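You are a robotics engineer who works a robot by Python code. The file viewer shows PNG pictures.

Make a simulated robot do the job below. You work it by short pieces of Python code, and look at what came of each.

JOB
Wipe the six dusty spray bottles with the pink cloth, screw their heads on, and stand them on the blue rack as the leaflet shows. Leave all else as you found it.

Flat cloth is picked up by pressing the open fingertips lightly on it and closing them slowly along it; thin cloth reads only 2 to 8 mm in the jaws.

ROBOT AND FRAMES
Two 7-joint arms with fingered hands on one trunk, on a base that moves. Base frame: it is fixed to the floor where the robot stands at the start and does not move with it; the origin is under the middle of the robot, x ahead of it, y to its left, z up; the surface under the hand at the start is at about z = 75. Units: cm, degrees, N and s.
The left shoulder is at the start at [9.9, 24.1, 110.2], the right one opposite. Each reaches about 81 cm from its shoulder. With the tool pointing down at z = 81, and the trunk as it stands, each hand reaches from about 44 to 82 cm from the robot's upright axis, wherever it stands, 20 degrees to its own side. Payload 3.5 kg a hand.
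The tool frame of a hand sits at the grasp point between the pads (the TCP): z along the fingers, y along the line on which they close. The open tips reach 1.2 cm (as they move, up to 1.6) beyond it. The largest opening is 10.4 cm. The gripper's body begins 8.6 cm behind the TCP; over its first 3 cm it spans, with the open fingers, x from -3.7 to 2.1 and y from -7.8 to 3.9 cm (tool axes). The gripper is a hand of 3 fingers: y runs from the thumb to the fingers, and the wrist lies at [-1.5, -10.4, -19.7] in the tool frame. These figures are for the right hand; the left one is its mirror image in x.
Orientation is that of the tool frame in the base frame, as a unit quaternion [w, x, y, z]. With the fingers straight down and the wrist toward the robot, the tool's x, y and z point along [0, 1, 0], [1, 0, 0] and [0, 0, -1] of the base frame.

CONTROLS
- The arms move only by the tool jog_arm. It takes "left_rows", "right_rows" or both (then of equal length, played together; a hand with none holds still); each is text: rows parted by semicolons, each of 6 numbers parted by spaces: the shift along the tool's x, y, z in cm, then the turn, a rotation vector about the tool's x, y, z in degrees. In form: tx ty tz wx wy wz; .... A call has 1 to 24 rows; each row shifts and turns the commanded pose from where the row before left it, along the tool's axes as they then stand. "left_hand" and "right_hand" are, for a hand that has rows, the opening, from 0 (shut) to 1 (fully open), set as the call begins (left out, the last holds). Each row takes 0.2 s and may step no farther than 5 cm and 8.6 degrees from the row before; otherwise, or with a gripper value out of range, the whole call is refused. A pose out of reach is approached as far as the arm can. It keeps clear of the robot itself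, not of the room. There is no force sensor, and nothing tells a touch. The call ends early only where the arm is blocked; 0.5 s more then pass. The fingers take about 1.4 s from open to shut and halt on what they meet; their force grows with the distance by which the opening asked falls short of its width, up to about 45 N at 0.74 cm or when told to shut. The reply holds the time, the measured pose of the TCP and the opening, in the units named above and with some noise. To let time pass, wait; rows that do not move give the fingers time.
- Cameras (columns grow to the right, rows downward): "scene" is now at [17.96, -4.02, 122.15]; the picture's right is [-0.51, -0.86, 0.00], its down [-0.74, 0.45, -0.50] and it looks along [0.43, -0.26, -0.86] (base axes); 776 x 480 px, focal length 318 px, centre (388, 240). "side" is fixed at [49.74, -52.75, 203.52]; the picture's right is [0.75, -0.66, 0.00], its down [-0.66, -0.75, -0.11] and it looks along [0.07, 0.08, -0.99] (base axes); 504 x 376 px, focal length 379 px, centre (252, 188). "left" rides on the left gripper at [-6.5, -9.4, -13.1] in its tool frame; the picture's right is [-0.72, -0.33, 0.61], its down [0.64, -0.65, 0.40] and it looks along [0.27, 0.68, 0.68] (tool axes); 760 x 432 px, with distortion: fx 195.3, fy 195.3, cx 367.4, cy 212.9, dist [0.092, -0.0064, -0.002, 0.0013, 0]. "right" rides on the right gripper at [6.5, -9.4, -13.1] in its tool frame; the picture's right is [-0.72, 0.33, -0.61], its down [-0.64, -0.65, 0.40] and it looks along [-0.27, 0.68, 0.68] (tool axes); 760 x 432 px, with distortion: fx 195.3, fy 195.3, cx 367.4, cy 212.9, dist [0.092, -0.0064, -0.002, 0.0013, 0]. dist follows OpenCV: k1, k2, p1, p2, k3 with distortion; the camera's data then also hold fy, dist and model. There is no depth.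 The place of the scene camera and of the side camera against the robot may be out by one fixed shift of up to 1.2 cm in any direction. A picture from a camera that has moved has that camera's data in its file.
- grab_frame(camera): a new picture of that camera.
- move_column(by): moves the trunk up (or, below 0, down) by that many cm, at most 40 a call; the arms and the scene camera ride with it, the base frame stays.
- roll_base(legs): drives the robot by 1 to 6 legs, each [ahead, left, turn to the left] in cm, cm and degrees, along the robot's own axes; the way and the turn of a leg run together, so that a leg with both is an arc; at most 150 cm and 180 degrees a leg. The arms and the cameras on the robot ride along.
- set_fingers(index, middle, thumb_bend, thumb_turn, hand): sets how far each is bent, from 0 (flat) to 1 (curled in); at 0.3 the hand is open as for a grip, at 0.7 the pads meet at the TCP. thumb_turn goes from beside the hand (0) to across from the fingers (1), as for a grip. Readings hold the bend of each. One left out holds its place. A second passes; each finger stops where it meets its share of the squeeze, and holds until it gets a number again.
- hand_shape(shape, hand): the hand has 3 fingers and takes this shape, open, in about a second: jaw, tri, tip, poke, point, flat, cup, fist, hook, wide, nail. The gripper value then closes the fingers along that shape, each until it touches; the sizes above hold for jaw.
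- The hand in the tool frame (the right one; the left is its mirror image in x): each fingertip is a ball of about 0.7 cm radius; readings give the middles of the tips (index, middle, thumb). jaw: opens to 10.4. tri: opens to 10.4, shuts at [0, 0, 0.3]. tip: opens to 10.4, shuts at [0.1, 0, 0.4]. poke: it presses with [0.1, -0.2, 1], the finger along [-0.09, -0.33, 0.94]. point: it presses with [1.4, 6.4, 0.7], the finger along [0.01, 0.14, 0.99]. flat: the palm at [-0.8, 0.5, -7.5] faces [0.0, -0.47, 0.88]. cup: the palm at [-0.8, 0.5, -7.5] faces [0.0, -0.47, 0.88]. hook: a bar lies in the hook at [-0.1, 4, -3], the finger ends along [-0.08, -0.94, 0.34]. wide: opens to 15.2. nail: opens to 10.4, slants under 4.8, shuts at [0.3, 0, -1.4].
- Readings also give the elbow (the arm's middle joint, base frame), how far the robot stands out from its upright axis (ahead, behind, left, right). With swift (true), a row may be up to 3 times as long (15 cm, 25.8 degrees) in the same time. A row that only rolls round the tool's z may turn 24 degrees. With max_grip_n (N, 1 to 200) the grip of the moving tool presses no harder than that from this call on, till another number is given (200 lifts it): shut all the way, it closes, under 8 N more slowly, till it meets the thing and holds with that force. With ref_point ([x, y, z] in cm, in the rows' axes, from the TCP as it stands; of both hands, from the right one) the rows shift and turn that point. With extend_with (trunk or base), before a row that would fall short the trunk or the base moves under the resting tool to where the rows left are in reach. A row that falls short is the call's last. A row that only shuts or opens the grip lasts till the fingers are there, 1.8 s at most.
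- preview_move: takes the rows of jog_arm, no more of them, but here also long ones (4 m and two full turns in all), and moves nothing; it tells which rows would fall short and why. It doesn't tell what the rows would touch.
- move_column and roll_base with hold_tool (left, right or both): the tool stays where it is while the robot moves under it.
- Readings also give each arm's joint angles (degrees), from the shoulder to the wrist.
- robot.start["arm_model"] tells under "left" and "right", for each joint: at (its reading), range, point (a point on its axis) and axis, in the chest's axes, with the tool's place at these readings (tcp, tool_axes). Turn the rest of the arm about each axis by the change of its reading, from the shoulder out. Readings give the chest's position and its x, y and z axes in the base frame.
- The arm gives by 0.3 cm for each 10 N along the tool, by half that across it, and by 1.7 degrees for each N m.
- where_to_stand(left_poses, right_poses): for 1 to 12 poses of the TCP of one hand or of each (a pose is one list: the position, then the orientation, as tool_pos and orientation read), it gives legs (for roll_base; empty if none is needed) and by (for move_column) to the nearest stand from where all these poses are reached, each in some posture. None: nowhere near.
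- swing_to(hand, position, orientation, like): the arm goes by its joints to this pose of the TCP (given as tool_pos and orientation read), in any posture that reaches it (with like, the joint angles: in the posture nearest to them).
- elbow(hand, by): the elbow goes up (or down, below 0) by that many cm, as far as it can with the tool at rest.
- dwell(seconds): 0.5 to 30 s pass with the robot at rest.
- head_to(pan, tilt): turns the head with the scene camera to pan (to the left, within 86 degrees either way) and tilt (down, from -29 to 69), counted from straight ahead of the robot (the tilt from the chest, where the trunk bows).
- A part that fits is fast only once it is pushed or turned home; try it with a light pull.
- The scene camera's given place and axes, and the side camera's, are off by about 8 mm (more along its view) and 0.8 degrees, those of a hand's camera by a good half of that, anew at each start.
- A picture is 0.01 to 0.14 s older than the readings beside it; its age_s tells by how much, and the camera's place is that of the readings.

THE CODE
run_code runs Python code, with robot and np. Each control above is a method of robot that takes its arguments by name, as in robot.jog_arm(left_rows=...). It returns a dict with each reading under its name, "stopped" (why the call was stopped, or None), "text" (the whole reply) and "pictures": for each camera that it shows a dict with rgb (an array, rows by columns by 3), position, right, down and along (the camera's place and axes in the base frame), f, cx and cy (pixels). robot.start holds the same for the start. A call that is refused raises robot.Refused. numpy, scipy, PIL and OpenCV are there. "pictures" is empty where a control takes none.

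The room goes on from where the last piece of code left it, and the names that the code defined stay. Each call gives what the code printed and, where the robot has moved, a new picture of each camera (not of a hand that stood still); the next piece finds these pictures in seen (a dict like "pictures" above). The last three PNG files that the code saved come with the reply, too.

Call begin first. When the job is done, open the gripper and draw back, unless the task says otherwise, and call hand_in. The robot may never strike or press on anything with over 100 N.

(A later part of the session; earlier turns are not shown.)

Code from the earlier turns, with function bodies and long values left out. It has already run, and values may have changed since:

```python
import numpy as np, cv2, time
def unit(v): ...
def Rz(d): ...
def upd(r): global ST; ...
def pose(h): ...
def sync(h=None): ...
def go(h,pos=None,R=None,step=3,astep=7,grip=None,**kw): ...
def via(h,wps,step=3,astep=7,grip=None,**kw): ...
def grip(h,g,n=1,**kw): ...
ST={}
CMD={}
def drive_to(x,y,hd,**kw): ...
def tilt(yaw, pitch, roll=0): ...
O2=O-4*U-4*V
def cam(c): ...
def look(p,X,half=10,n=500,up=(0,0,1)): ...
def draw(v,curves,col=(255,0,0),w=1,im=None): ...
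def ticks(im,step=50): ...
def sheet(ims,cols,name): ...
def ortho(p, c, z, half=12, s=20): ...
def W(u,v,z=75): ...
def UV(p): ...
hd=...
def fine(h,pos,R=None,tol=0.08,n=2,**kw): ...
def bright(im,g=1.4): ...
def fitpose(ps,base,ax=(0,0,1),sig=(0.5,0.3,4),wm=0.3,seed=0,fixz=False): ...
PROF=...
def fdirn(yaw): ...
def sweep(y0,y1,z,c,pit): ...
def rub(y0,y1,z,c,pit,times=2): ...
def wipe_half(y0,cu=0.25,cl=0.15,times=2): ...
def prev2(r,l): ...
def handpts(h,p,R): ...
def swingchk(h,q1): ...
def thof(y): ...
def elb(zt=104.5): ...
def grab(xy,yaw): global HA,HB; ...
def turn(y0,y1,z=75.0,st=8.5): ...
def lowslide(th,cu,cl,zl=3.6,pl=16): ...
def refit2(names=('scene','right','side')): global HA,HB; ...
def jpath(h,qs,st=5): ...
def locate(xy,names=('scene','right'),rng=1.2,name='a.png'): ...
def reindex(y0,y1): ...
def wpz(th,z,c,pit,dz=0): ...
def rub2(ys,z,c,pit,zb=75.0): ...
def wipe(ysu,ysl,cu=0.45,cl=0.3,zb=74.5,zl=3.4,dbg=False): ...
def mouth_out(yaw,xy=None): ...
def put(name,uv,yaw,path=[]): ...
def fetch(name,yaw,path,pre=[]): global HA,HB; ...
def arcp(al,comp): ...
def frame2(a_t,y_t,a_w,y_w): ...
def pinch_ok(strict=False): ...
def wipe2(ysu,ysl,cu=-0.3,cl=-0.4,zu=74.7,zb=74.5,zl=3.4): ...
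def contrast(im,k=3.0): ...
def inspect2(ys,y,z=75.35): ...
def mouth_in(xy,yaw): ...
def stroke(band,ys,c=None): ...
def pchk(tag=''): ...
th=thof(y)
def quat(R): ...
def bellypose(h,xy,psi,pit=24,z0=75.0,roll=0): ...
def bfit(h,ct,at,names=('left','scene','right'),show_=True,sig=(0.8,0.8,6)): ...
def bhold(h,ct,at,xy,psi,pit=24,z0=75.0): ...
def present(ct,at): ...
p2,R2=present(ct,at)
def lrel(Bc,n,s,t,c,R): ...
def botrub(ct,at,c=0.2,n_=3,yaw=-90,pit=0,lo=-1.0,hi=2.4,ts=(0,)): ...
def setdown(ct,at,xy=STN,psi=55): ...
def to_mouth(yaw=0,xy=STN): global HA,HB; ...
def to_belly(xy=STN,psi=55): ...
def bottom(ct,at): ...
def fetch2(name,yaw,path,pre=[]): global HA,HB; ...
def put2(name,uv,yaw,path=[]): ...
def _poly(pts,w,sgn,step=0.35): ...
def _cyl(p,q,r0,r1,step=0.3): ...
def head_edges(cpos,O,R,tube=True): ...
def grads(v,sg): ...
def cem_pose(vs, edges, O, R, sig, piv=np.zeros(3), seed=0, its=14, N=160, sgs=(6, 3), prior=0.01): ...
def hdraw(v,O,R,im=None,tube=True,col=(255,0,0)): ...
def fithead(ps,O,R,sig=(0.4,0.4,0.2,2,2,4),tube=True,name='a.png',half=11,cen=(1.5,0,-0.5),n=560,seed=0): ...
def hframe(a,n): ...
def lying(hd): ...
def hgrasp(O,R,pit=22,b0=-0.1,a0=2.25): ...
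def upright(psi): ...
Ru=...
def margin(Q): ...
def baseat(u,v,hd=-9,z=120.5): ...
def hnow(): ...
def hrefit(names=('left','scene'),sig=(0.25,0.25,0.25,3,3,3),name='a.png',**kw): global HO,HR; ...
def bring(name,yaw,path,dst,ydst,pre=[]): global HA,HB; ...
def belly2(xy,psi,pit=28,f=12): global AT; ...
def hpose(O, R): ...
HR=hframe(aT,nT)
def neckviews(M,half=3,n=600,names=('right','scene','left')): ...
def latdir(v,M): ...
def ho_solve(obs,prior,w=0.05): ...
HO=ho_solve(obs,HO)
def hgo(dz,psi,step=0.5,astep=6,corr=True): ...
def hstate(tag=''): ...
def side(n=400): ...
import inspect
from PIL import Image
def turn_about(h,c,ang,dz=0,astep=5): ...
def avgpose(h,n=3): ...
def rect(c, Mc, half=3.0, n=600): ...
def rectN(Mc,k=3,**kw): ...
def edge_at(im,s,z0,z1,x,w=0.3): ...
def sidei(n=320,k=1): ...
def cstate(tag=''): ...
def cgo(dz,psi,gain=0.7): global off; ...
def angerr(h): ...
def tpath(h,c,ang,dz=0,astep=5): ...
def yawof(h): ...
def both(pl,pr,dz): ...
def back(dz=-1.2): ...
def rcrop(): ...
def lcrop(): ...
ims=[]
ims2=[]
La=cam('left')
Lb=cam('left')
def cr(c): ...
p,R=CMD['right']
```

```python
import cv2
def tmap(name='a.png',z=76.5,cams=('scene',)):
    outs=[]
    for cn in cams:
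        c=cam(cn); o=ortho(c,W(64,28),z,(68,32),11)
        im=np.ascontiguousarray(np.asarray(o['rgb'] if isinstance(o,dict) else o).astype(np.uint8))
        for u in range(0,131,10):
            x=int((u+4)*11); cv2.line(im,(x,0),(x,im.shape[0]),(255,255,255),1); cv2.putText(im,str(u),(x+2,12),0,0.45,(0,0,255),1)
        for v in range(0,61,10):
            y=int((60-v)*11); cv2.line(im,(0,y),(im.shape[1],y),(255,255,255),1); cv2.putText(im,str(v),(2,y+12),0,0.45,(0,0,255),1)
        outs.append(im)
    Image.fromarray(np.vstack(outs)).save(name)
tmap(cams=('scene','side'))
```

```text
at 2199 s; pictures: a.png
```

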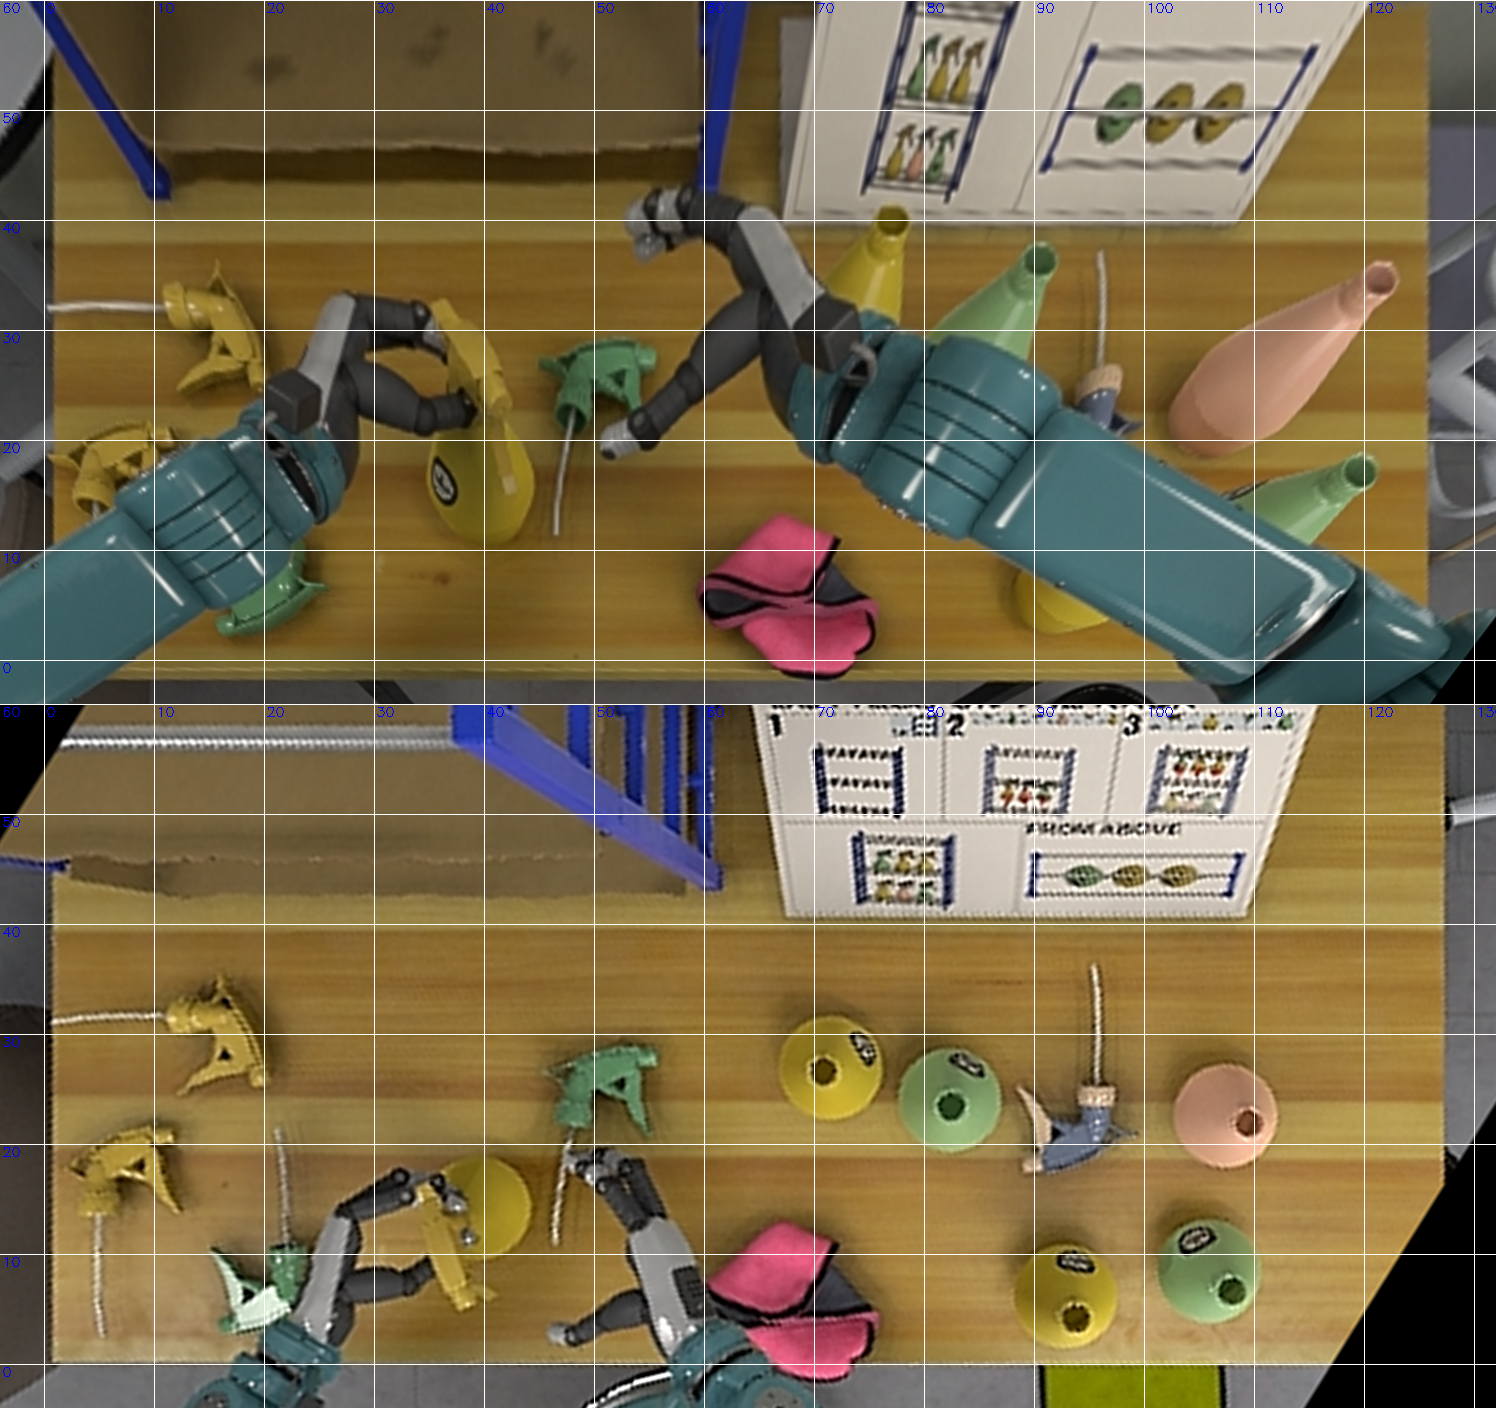

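```python
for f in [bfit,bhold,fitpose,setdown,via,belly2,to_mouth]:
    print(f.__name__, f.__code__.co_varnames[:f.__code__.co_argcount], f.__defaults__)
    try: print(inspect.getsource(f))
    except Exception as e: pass
sync('left'); go('left',CMD['left'][0]+[0,0,1.5],step=0.7)
```

```text
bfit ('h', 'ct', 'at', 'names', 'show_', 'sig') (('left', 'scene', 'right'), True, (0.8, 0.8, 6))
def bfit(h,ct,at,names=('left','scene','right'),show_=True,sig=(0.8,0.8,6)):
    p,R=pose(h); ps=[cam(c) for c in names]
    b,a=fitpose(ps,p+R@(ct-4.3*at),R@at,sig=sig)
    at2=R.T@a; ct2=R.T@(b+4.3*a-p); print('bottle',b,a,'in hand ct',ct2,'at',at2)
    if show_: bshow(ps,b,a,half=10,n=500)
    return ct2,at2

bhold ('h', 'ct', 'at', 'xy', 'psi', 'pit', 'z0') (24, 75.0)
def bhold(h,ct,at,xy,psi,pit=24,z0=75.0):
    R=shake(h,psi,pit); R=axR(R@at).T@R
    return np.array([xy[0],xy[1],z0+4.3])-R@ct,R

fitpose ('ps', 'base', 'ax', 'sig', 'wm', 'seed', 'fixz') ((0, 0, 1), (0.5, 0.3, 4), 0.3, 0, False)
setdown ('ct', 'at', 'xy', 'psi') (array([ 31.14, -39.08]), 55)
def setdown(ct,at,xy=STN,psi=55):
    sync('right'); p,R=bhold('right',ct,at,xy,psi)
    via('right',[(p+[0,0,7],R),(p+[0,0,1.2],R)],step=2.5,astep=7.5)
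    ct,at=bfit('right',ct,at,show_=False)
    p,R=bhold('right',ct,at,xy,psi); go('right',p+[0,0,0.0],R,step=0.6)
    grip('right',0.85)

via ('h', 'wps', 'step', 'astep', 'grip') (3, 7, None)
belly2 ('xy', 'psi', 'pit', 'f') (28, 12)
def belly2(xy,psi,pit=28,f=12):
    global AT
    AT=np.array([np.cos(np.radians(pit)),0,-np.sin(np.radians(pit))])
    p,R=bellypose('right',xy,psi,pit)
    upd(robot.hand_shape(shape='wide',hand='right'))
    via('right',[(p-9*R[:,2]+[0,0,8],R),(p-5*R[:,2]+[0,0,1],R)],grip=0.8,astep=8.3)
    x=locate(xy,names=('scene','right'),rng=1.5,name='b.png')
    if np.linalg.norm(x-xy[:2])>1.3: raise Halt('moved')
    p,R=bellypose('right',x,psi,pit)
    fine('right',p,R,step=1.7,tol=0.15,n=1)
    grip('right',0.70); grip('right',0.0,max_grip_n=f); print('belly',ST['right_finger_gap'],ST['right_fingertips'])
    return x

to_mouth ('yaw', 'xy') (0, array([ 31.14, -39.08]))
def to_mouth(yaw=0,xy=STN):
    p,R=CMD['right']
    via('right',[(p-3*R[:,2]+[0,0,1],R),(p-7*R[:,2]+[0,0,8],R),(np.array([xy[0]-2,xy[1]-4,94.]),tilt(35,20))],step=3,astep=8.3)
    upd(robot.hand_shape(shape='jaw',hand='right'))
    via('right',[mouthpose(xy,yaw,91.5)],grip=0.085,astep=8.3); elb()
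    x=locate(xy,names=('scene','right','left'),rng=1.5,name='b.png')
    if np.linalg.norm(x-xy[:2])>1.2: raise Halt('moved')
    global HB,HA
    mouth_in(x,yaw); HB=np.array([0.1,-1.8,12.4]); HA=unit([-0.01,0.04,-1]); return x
at 2200 s; pictures: scene, left, side
```

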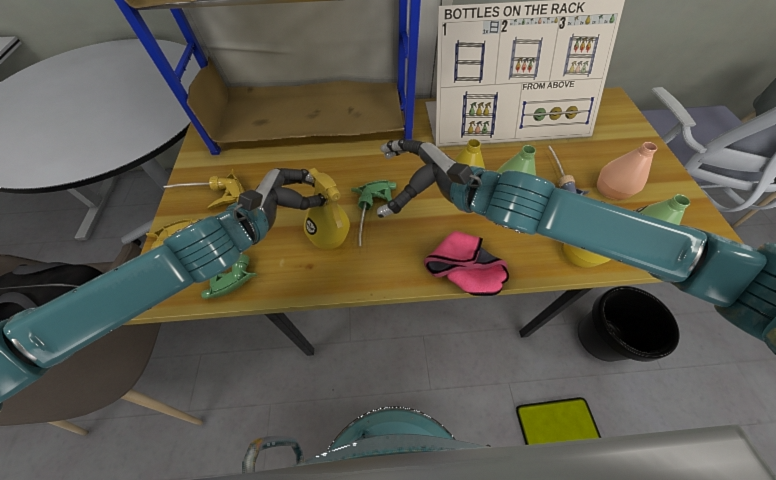

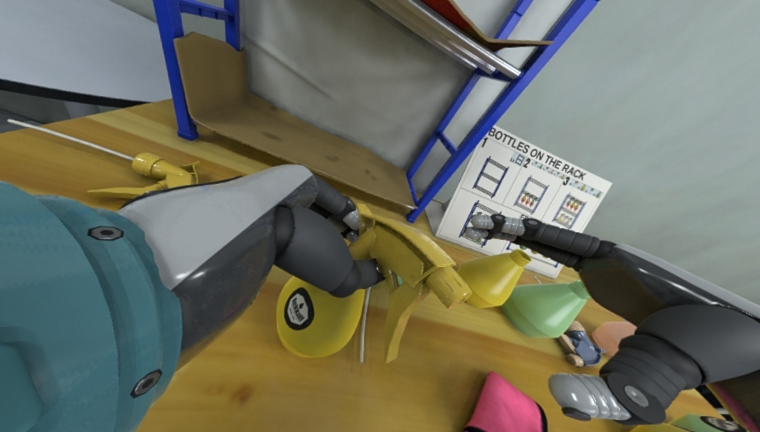

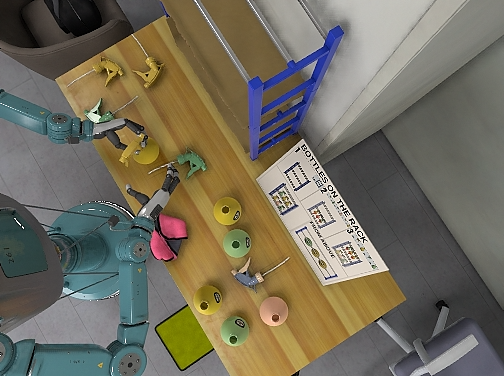

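```python
upd(robot.hand_shape(shape='jaw',hand='right'))
sync('right')
via('right',[(W(64,12,98),tilt(35,25))],astep=8.3,grip=0.085)
print(ST['right_joint angles'])
ct,at=bfit('left',HO+HR@np.array([0,0,-7.45]),HR[:,2],sig=(0.6,0.4,5))
print('nominal',HO+HR@np.array([0,0,-7.45]),HR[:,2])
```

```text
[95.7, 63.0, -106.8, 121.9, 32.7, -20.1, 53.0]
bottle [39.61 -9.21 76.74] [-0.04 -0.21  0.98] in hand ct [9.54 0.22 2.4 ] at [-0.96 -0.15 -0.23]
nominal [8.76 0.45 3.96] [-0.91 -0.07 -0.41]
at 2203 s; pictures: scene, right, side, a.png
```

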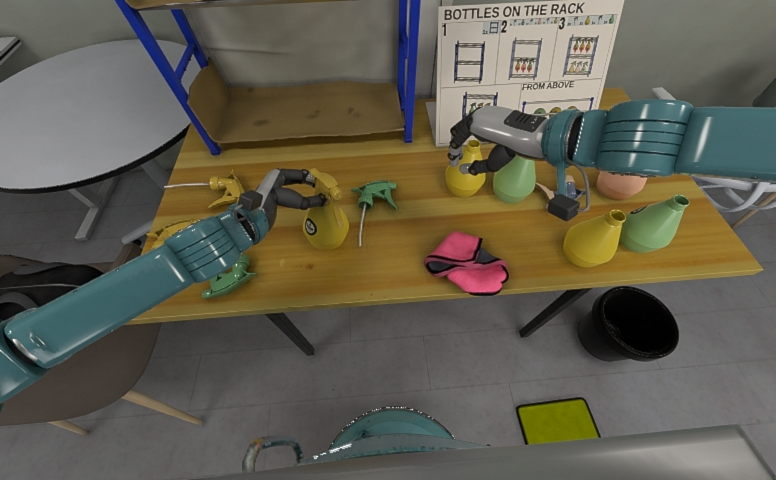

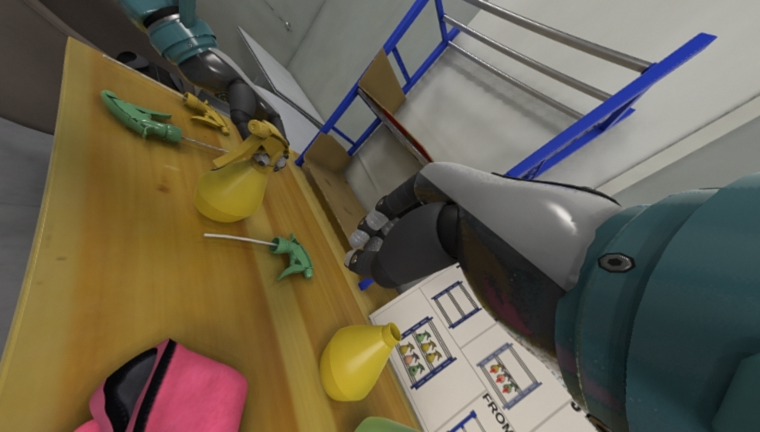

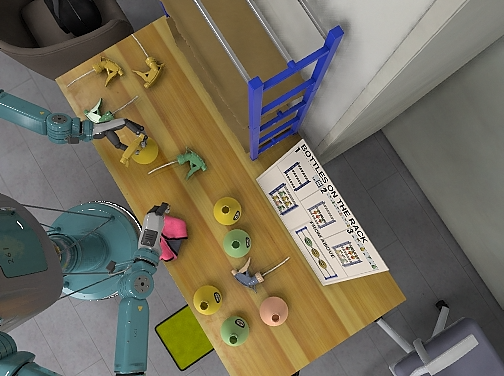

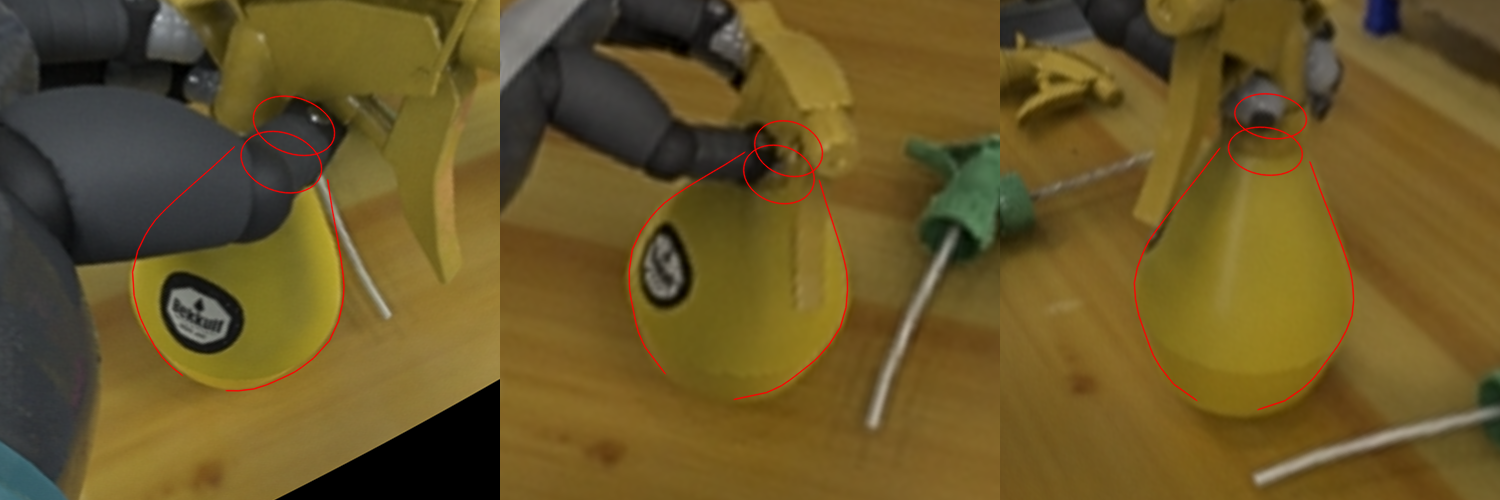

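```python
def lpose(xy,z0,psi,ct,at,nt=None):
    nt=HR[:,0] if nt is None else nt
    a=unit(at); n=unit(nt-(nt@a)*a); F=np.c_[n,np.cross(a,n),a]
    R=upright(psi)@F.T
    return np.array([xy[0],xy[1],z0+4.3])-R@ct,R
sync('left')
G=W(34,34.5)
via('left',[lpose(W(40,16),77.5,-75,ct,at),lpose(W(36,26),77.5,-40,ct,at),lpose(G,76.5,-15,ct,at)],step=2.5,astep=7)
print(ST['left_joint angles'])
ct,at=bfit('left',ct,at,sig=(0.4,0.3,4))
```

```text
[45.0, -3.4, -31.0, 53.9, -56.4, -57.8, 170.6]
bottle [59.96 -7.09 76.63] [-0.02  0.03  1.  ] in hand ct [9.28 0.38 1.79] at [-0.96 -0.12 -0.25]
at 2206 s; pictures: scene, left, side, a.png
```

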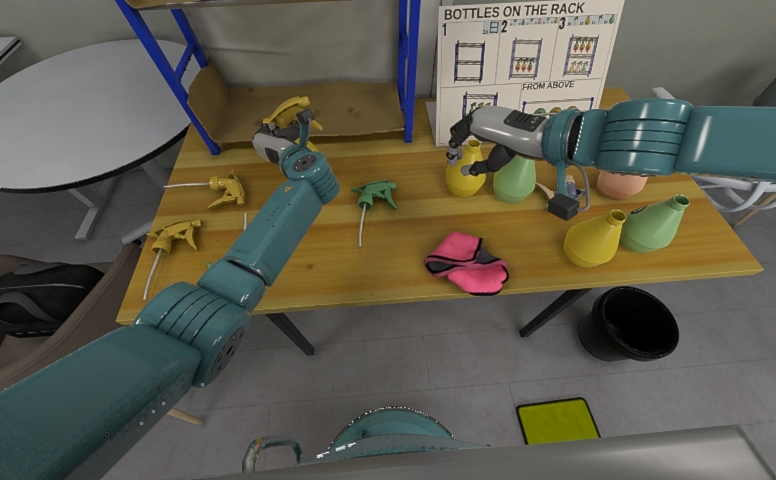

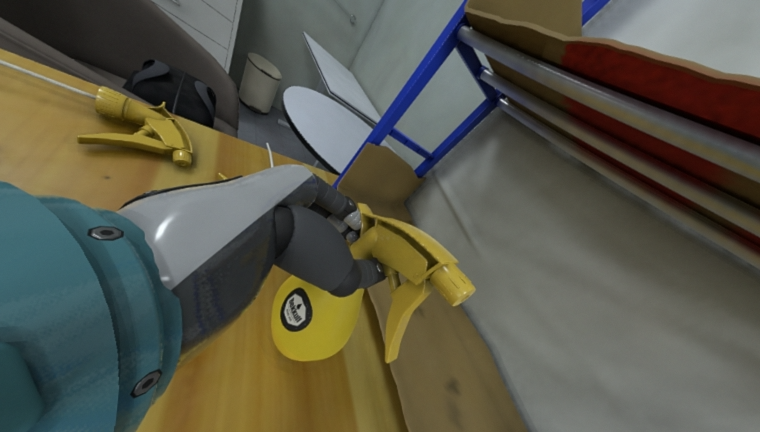

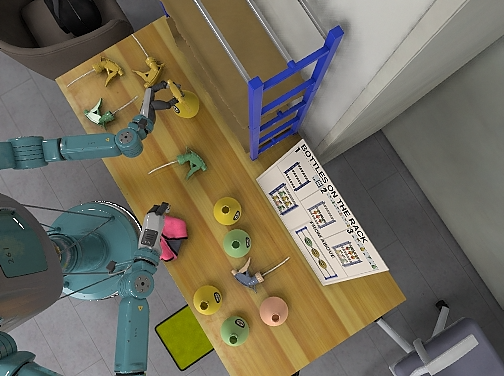

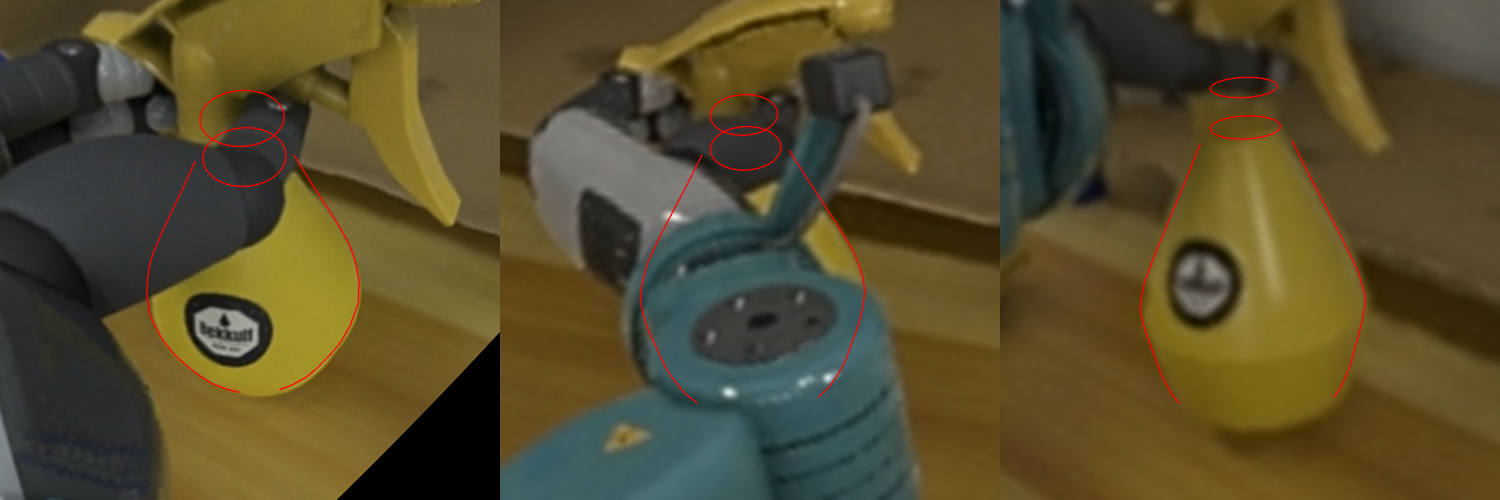

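```python
print(PROF)
ZC=11.75
def full_edges(cpos,O,R):
    P,T=head_edges(cpos,O,R,False)
    c=R.T@(cpos-O)+[0,0,ZC]
    pr=np.array(PROF); 
    zi,ri=(pr[:,0],pr[:,1]) if pr[:,0].max()>10 else (pr[:,1],pr[:,0])
    zs=np.linspace(0.3,11.3,34); rs=np.interp(zs,zi,ri); dr=(np.interp(zs+0.15,zi,ri)-np.interp(zs-0.15,zi,ri))/0.3
    rho=np.hypot(c[0],c[1]); a0=np.arctan2(c[1],c[0])
    q=(rs+dr*(c[2]-zs))/rho; ok=abs(q)<0.999
    Pb=[];Tb=[]
    for k in (1,-1):
        an=a0+k*np.arccos(q[ok]); X=np.c_[rs[ok]*np.cos(an),rs[ok]*np.sin(an),zs[ok]]
        N=np.c_[np.cos(an),np.sin(an),-dr[ok]]; t=np.cross(N,X-c); t/=np.linalg.norm(t,axis=1,keepdims=True)
        Pb.append(X); Tb.append(t)
    el=(c[2])/rho
    if el<1.2:
        an=a0+np.linspace(-1.0,1.0,14); Pb.append(np.c_[3.1*np.cos(an),3.1*np.sin(an),0*an+0.05]); Tb.append(np.c_[-np.sin(an),np.cos(an),0*an])
    Pb=np.vstack(Pb)-[0,0,ZC]; Tb=np.vstack(Tb)
    return np.vstack([P[::2],Pb@R.T+O]),np.vstack([T[::2],Tb@R.T])
def fitfull(ps,O,R,sig=(0.4,0.4,0.3,3,3,5),name='a.png',piv=(0,0,2.),n=520,seed=0):
    vs=[look(p,O+R@np.array([1,0,-2.]),12.5,n) for p in ps]
    O2,R2,sc=cem_pose(vs,full_edges,O,R,sig,piv=np.array(piv,float),seed=seed)
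    b=O2-ZC*R2[:,2]
    print('base',b,UV(b),'tilt',np.round(np.degrees(R2[:2,2]),1),'nozzle hd %.0f'%np.degrees(np.arctan2(R2[1,0],R2[0,0])),'score %.3f'%sc)
    if name:
        ims=[]
        for v in vs:
            P,T=full_edges(v['position'],O2,R2); ims.append(draw(v,[np.array([p-0.08*t,p+0.08*t]) for p,t in zip(P,T)],(255,0,0),1,bright(v['rgb'],1.3)))
        sheet(ims,len(ims),name)
    return O2,R2
def frefit(names=('left','right'),**kw):
    global HO,HR
    O,R=fitfull([cam(c) for c in names],*hnow(),**kw); p,Rt=pose('left')
    HO=Rt.T@(O-p); HR=Rt.T@R; print('HO',HO,'a',HR[:,2],'n',HR[:,0]); return O,R
HO0,HR0=HO.copy(),HR.copy()
a_=unit(at); n_=unit(HR[:,0]-(HR[:,0]@a_)*a_); HR=np.c_[n_,np.cross(a_,n_),a_]; HO=ct+7.45*a_
O,R=frefit(('left','right','scene'),sig=(0.5,0.5,0.3,4,4,6))
```

```text
[[ 0.    3.1 ]
 [ 0.6   3.6 ]
 [ 1.5   3.95]
 [ 2.5   4.2 ]
 [ 3.5   4.45]
 [ 4.3   4.58]
 [ 5.2   4.35]
 [ 6.5   3.8 ]
 [ 8.    3.13]
 [ 9.5   2.45]
 [11.    1.8 ]
 [11.6   1.5 ]
 [11.7   1.27]
 [13.3   1.27]]
base [60.07 -7.11 76.54] [33.94 34.13] tilt [-1.5  2.7] nozzle hd -106 score 0.480
HO [ 2.2  -0.36 -0.07] a [-0.96 -0.11 -0.26] n [ 0.11 -0.99  0.01]
at 2206 s; pictures: a.png
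```

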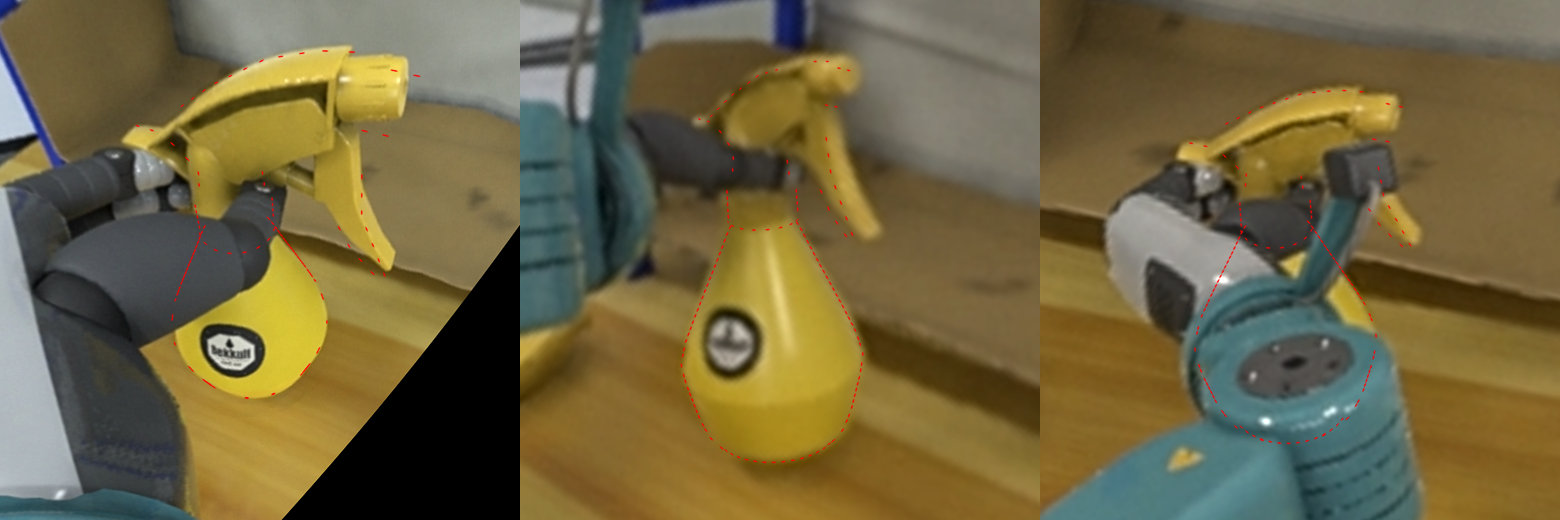

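```python
HR=HR@Rz(7)
O,R=frefit(('left','right','scene'),sig=(0.3,0.3,0.2,2,2,4),name='b.png')
def fpose(xy,z0,psi): return hpose(np.array([xy[0],xy[1],z0+ZC]),upright(psi))
PS=np.degrees(np.arctan2(R[1,0],R[0,0]))+90-4
sync('left')
go('left',*fpose(G,75.7,PS),step=0.6,astep=3)
fine('left',*fpose(G,75.0,PS),step=0.3,tol=0.15,n=1)
O,R=fitfull([cam(c) for c in ('left','right')],*hnow(),sig=(0.3,0.3,0.2,2,2,3))
print(pose('left')[0]-CMD['left'][0],ST['left_joint angles'])
```

```text
base [60.23 -7.15 76.48] [33.95 34.29] tilt [-3.   3.1] nozzle hd -94 score 0.483
HO [ 2.31 -0.35 -0.22] a [-0.95 -0.11 -0.29] n [ 0.05 -0.98  0.2 ]
base [60.54 -7.25 75.17] [34.01 34.61] tilt [-0.2  0.3] nozzle hd -98 score 0.490
[0.1  0.04 0.37] [49.2, -1.4, -37.8, 48.2, -49.2, -55.4, 169.3]
at 2209 s; pictures: scene, left, side, b.png, a.png
```

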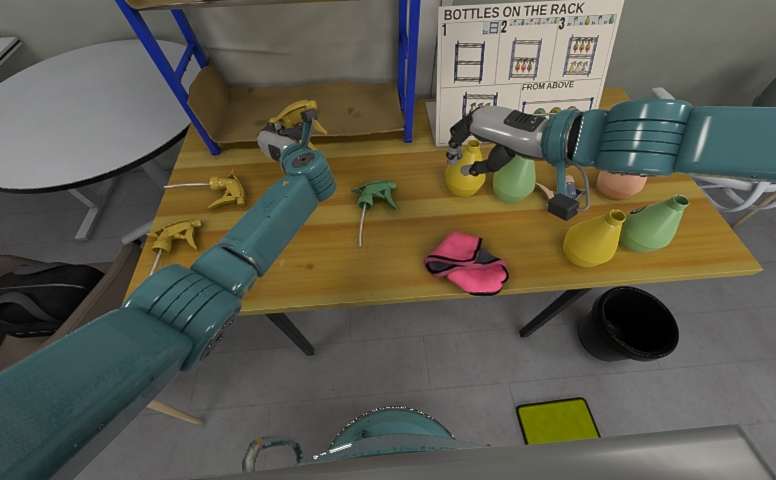

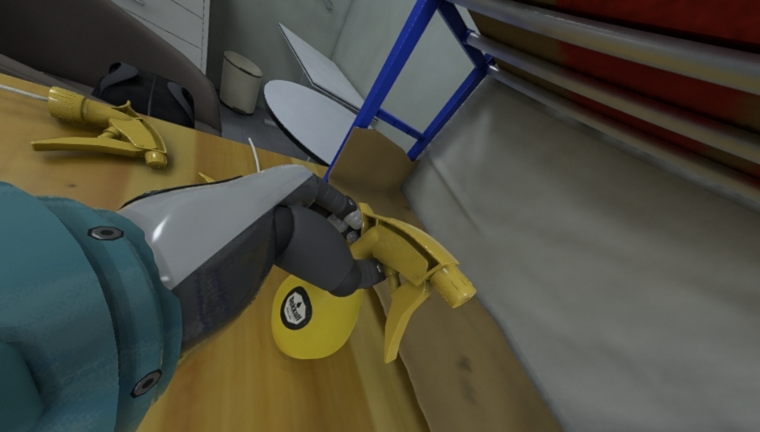

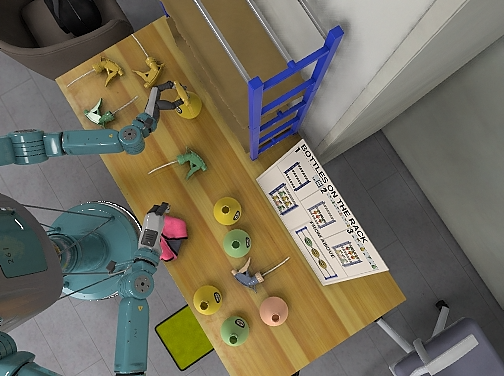

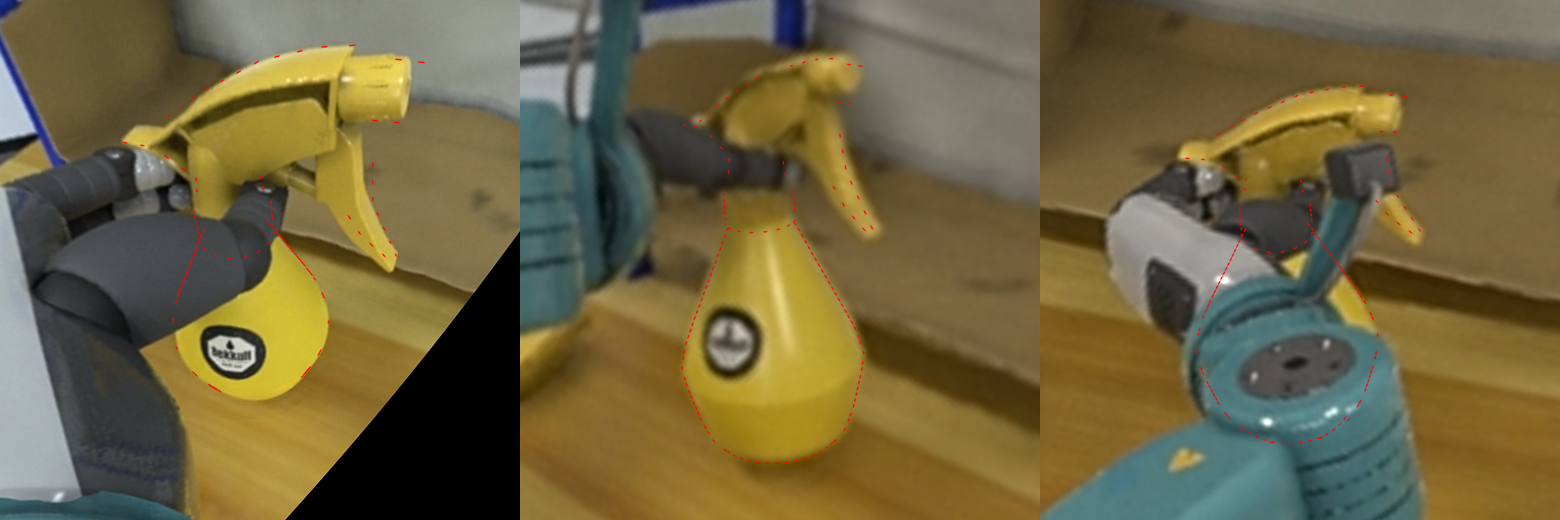

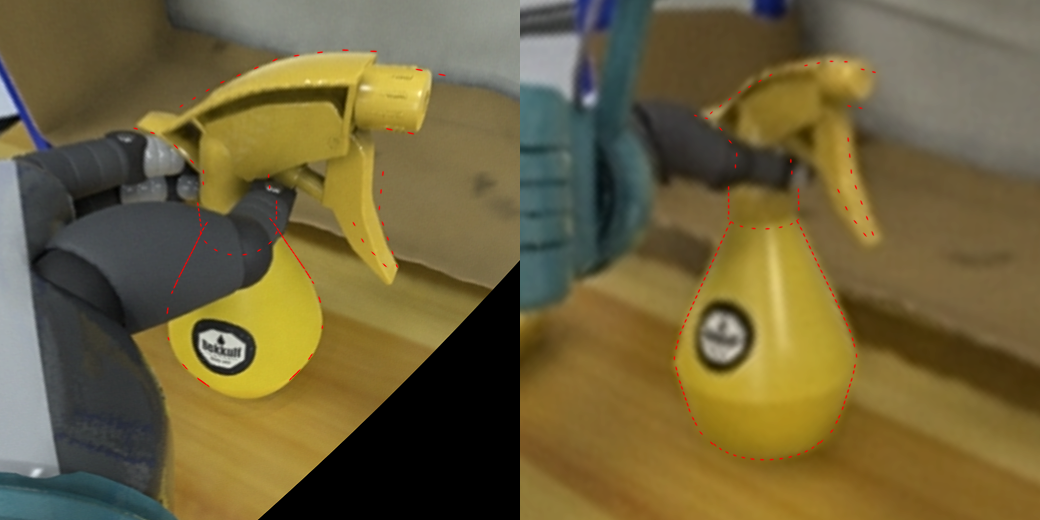

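```python
PARK={}
go('left',CMD['left'][0]+[0,0,0.15],step=0.3)
Rh=hnow()[1]; bdir=unit(np.r_[Rh[:2,1],0])
grip('left',0.33); grip('left',0.44)
v1=cam('left')
p,R=CMD['left']
via('left',[(p-3*bdir+[0,0,0.2],R)],step=0.8)
v2=cam('left')
via('left',[(p-9*bdir+[0,0,2],R)],step=2)
O,R=fitfull([cam(c) for c in ('left','right')],np.r_[G[:2],75+ZC],upright(PS),sig=(0.6,0.6,0.1,0.5,0.5,8))
PARK['Y1']=(O.copy(),R.copy())
sheet([v1['rgb'],v2['rgb']],2,'b.png')
```

```text
base [59.24 -7.92 74.99] [34.87 33.43] tilt [0.1 0.1] nozzle hd -112 score 0.265
at 2214 s; pictures: scene, left, side, a.png, b.png
```

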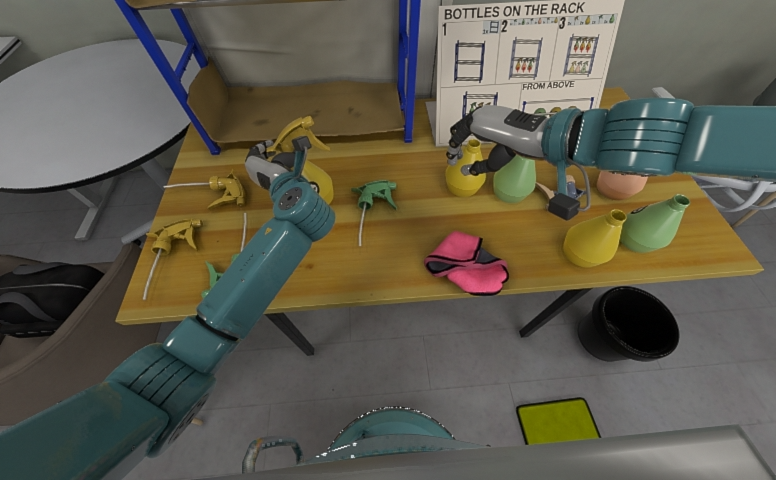

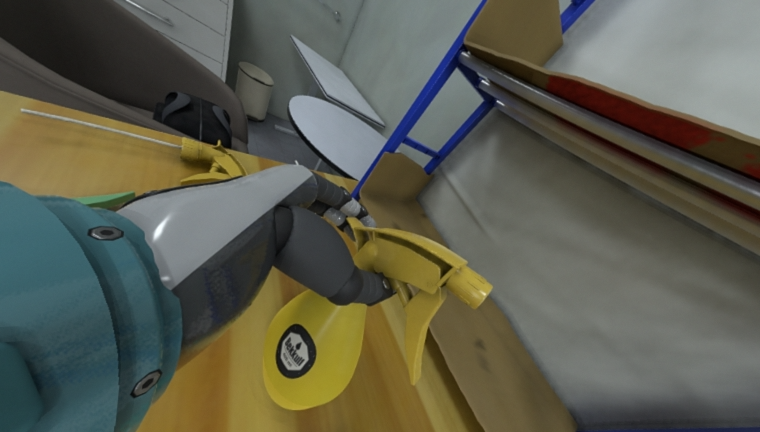

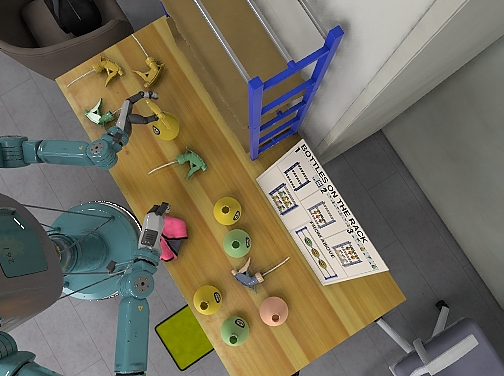

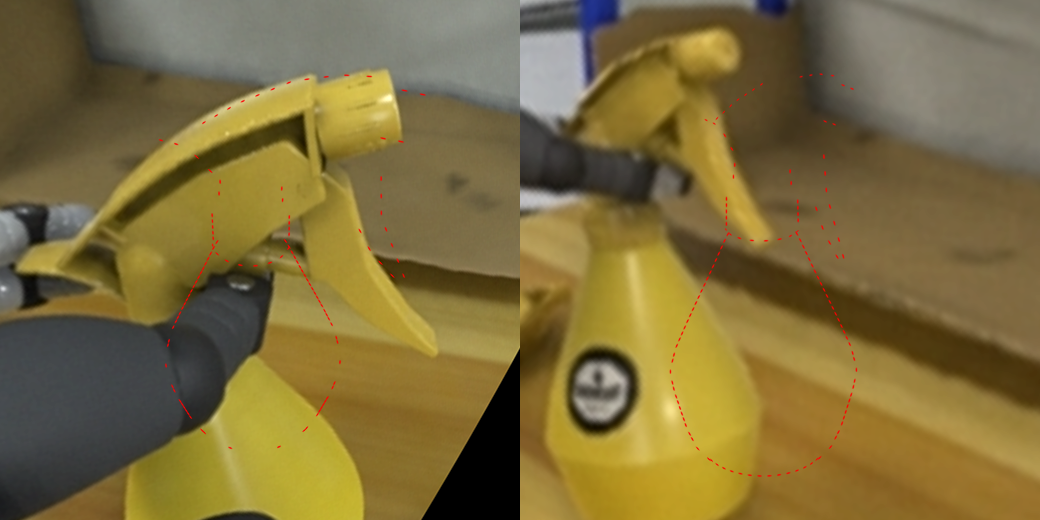

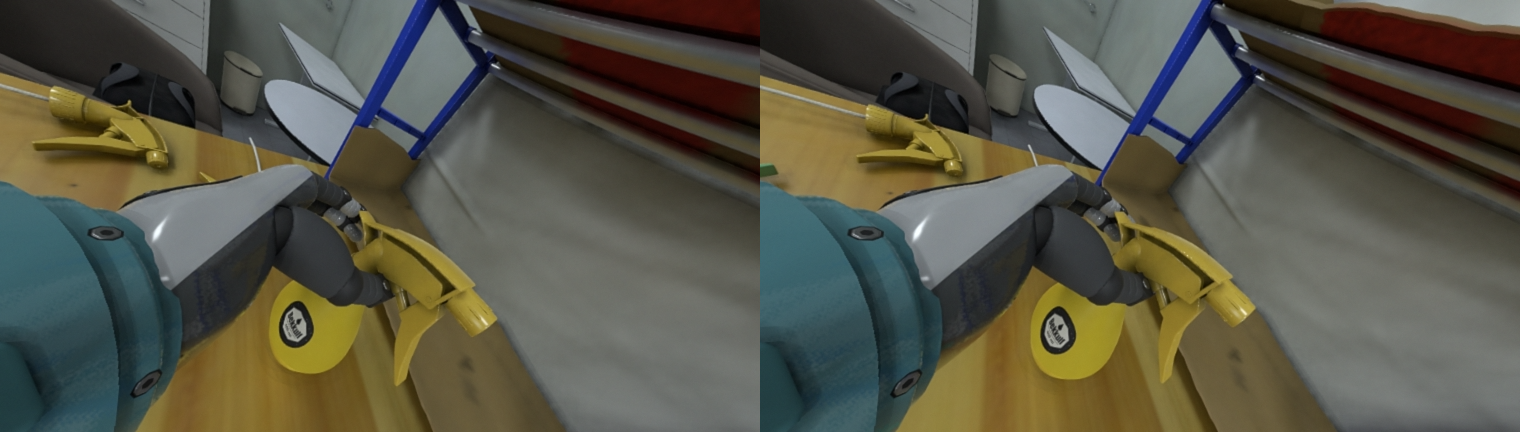

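```python
O,R=hnow()
print(ST['left_fingertips'],ST['left_finger_gap'],ST['left_bend'])
ps=[cam(c) for c in ('left','right','scene')]
O=O+R@np.array([1.2,0,0])
for k in range(2): O,R=fitfull(ps,O,R,sig=(0.8,0.8,0.5,6,6,8),seed=k)
p,Rt=pose('left')
for t in ST['left_fingertips']: print(R.T@(p+Rt@np.array(t)-O))
Image.fromarray(np.asarray(ticks(bright(look(ps[1],O+[0,0,2],6,600)['rgb'],1.5)))).save('b.png')
```

```text
[[-0.6, 3.02, 0.39], [1.07, 3.04, 0.41], [-0.07, -3.19, 0.33]] 4.57 [0.52, 0.52, 0.52, 1.0]
base [50.22 -9.37 77.02] [37.7  24.75] tilt [ 3.2 10.9] nozzle hd -87 score 0.494
base [50.26 -9.39 76.97] [37.71 24.8 ] tilt [ 3.1 11.1] nozzle hd -85 score 0.512
[-3.55  3.29  3.59]
[-3.89  2.9   2.  ]
[2.03 0.7  2.55]
at 2217 s; pictures: a.png, b.png
```

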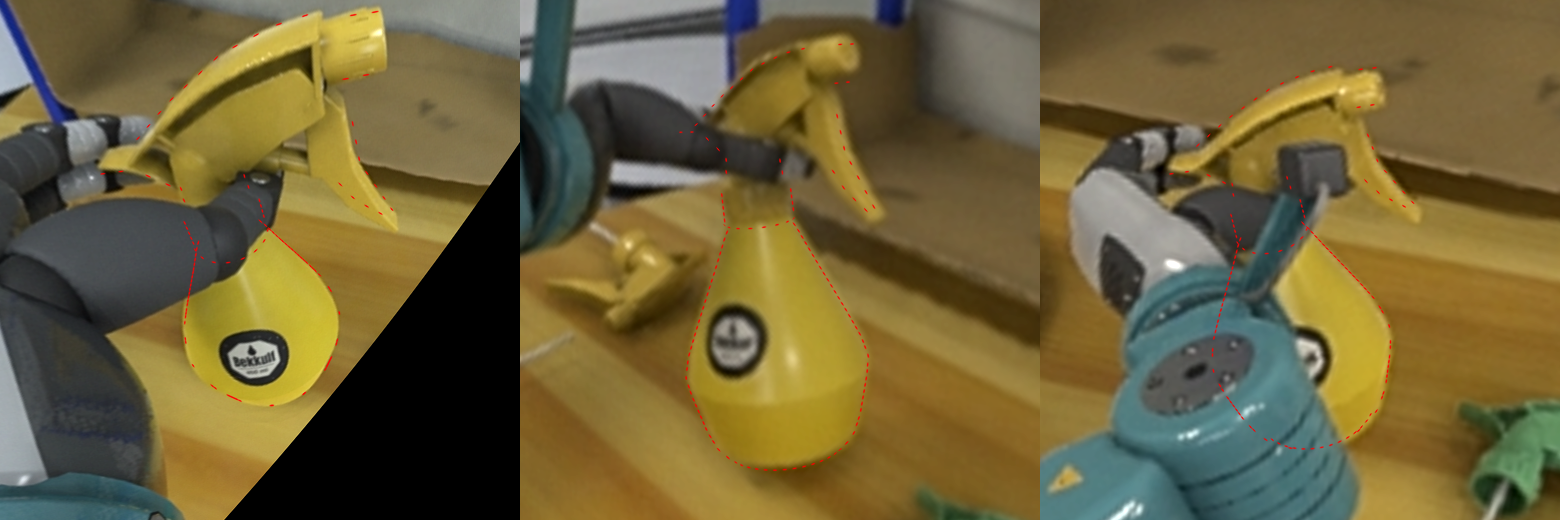

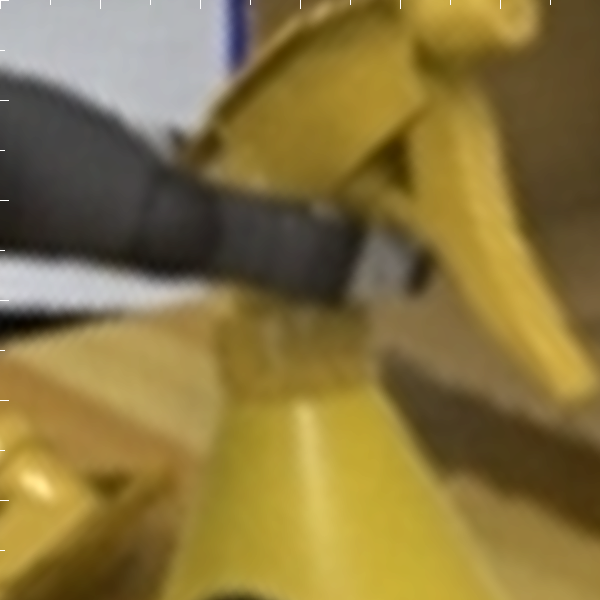

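```python
sync('left'); p,Rt=CMD['left']
b=O-ZC*R[:,2]; lean=unit(np.r_[R[:2,2],0]); ang=np.degrees(np.arccos(R[2,2]))
sh=np.r_[(G[:2]-b[:2]),0]
go('left',p+sh+[0,0,-0.5],step=1.0)
O1,R1=fitfull([cam(c) for c in ('left','right')],O+sh+[0,0,-0.5],R,sig=(0.4,0.4,0.3,3,3,5),name='b.png')
p,Rt=pose('left'); tt=p+Rt@np.array(ST['left_fingertips'][2]); th=R1.T@(tt-O1); print(th)
b=O1-ZC*R1[:,2]; hd=np.degrees(np.arctan2(R1[1,0],R1[0,0])); Ru=Rz(hd); Ou=np.r_[b[:2],75+ZC]
sync('left'); p0=CMD['left'][0].copy()
go('left',p0+[0,0,-(b[2]-75-0.6)],step=0.4)
go('left',p0+(Ou+Ru@th-tt)+[0,0,-0.1],step=0.35)
O2,R2=fitfull([cam(c) for c in ('left','right')],Ou,Ru,sig=(0.5,0.5,0.2,3,3,5))
p,Rt=pose('left'); print([R2.T@(p+Rt@np.array(t)-O2) for t in ST['left_fingertips']])
```

```text
Traceback (most recent call last):
  File "code209", line 4, in <module>
    go('left',p+sh+[0,0,-0.5],step=1.0)
    ~~^^^^^^^^^^^^^^^^^^^^^^^^^^^^^^^^^
TypeError: 'numpy.float64' object is not callable
at 2217 s; pictures: none, as the robot has not moved
```

```python
import dis, types
fs={k:v for k,v in globals().items() if isinstance(v,types.FunctionType)}
def names(co):
    s=set(co.co_names)
    for c in co.co_consts:
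        if isinstance(c,types.CodeType): s|=names(c)
    return s
print([k for k,v in fs.items() if 'ang' in names(v.__code__)])
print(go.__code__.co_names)
for k in fs:
    for n in names(fs[k].__code__):
        if n in ('lean','sh','b','ang','th','tt','hd'): print(k,n)
```

```text
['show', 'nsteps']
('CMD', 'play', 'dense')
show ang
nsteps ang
at 2217 s; pictures: none, as the robot has not moved
```

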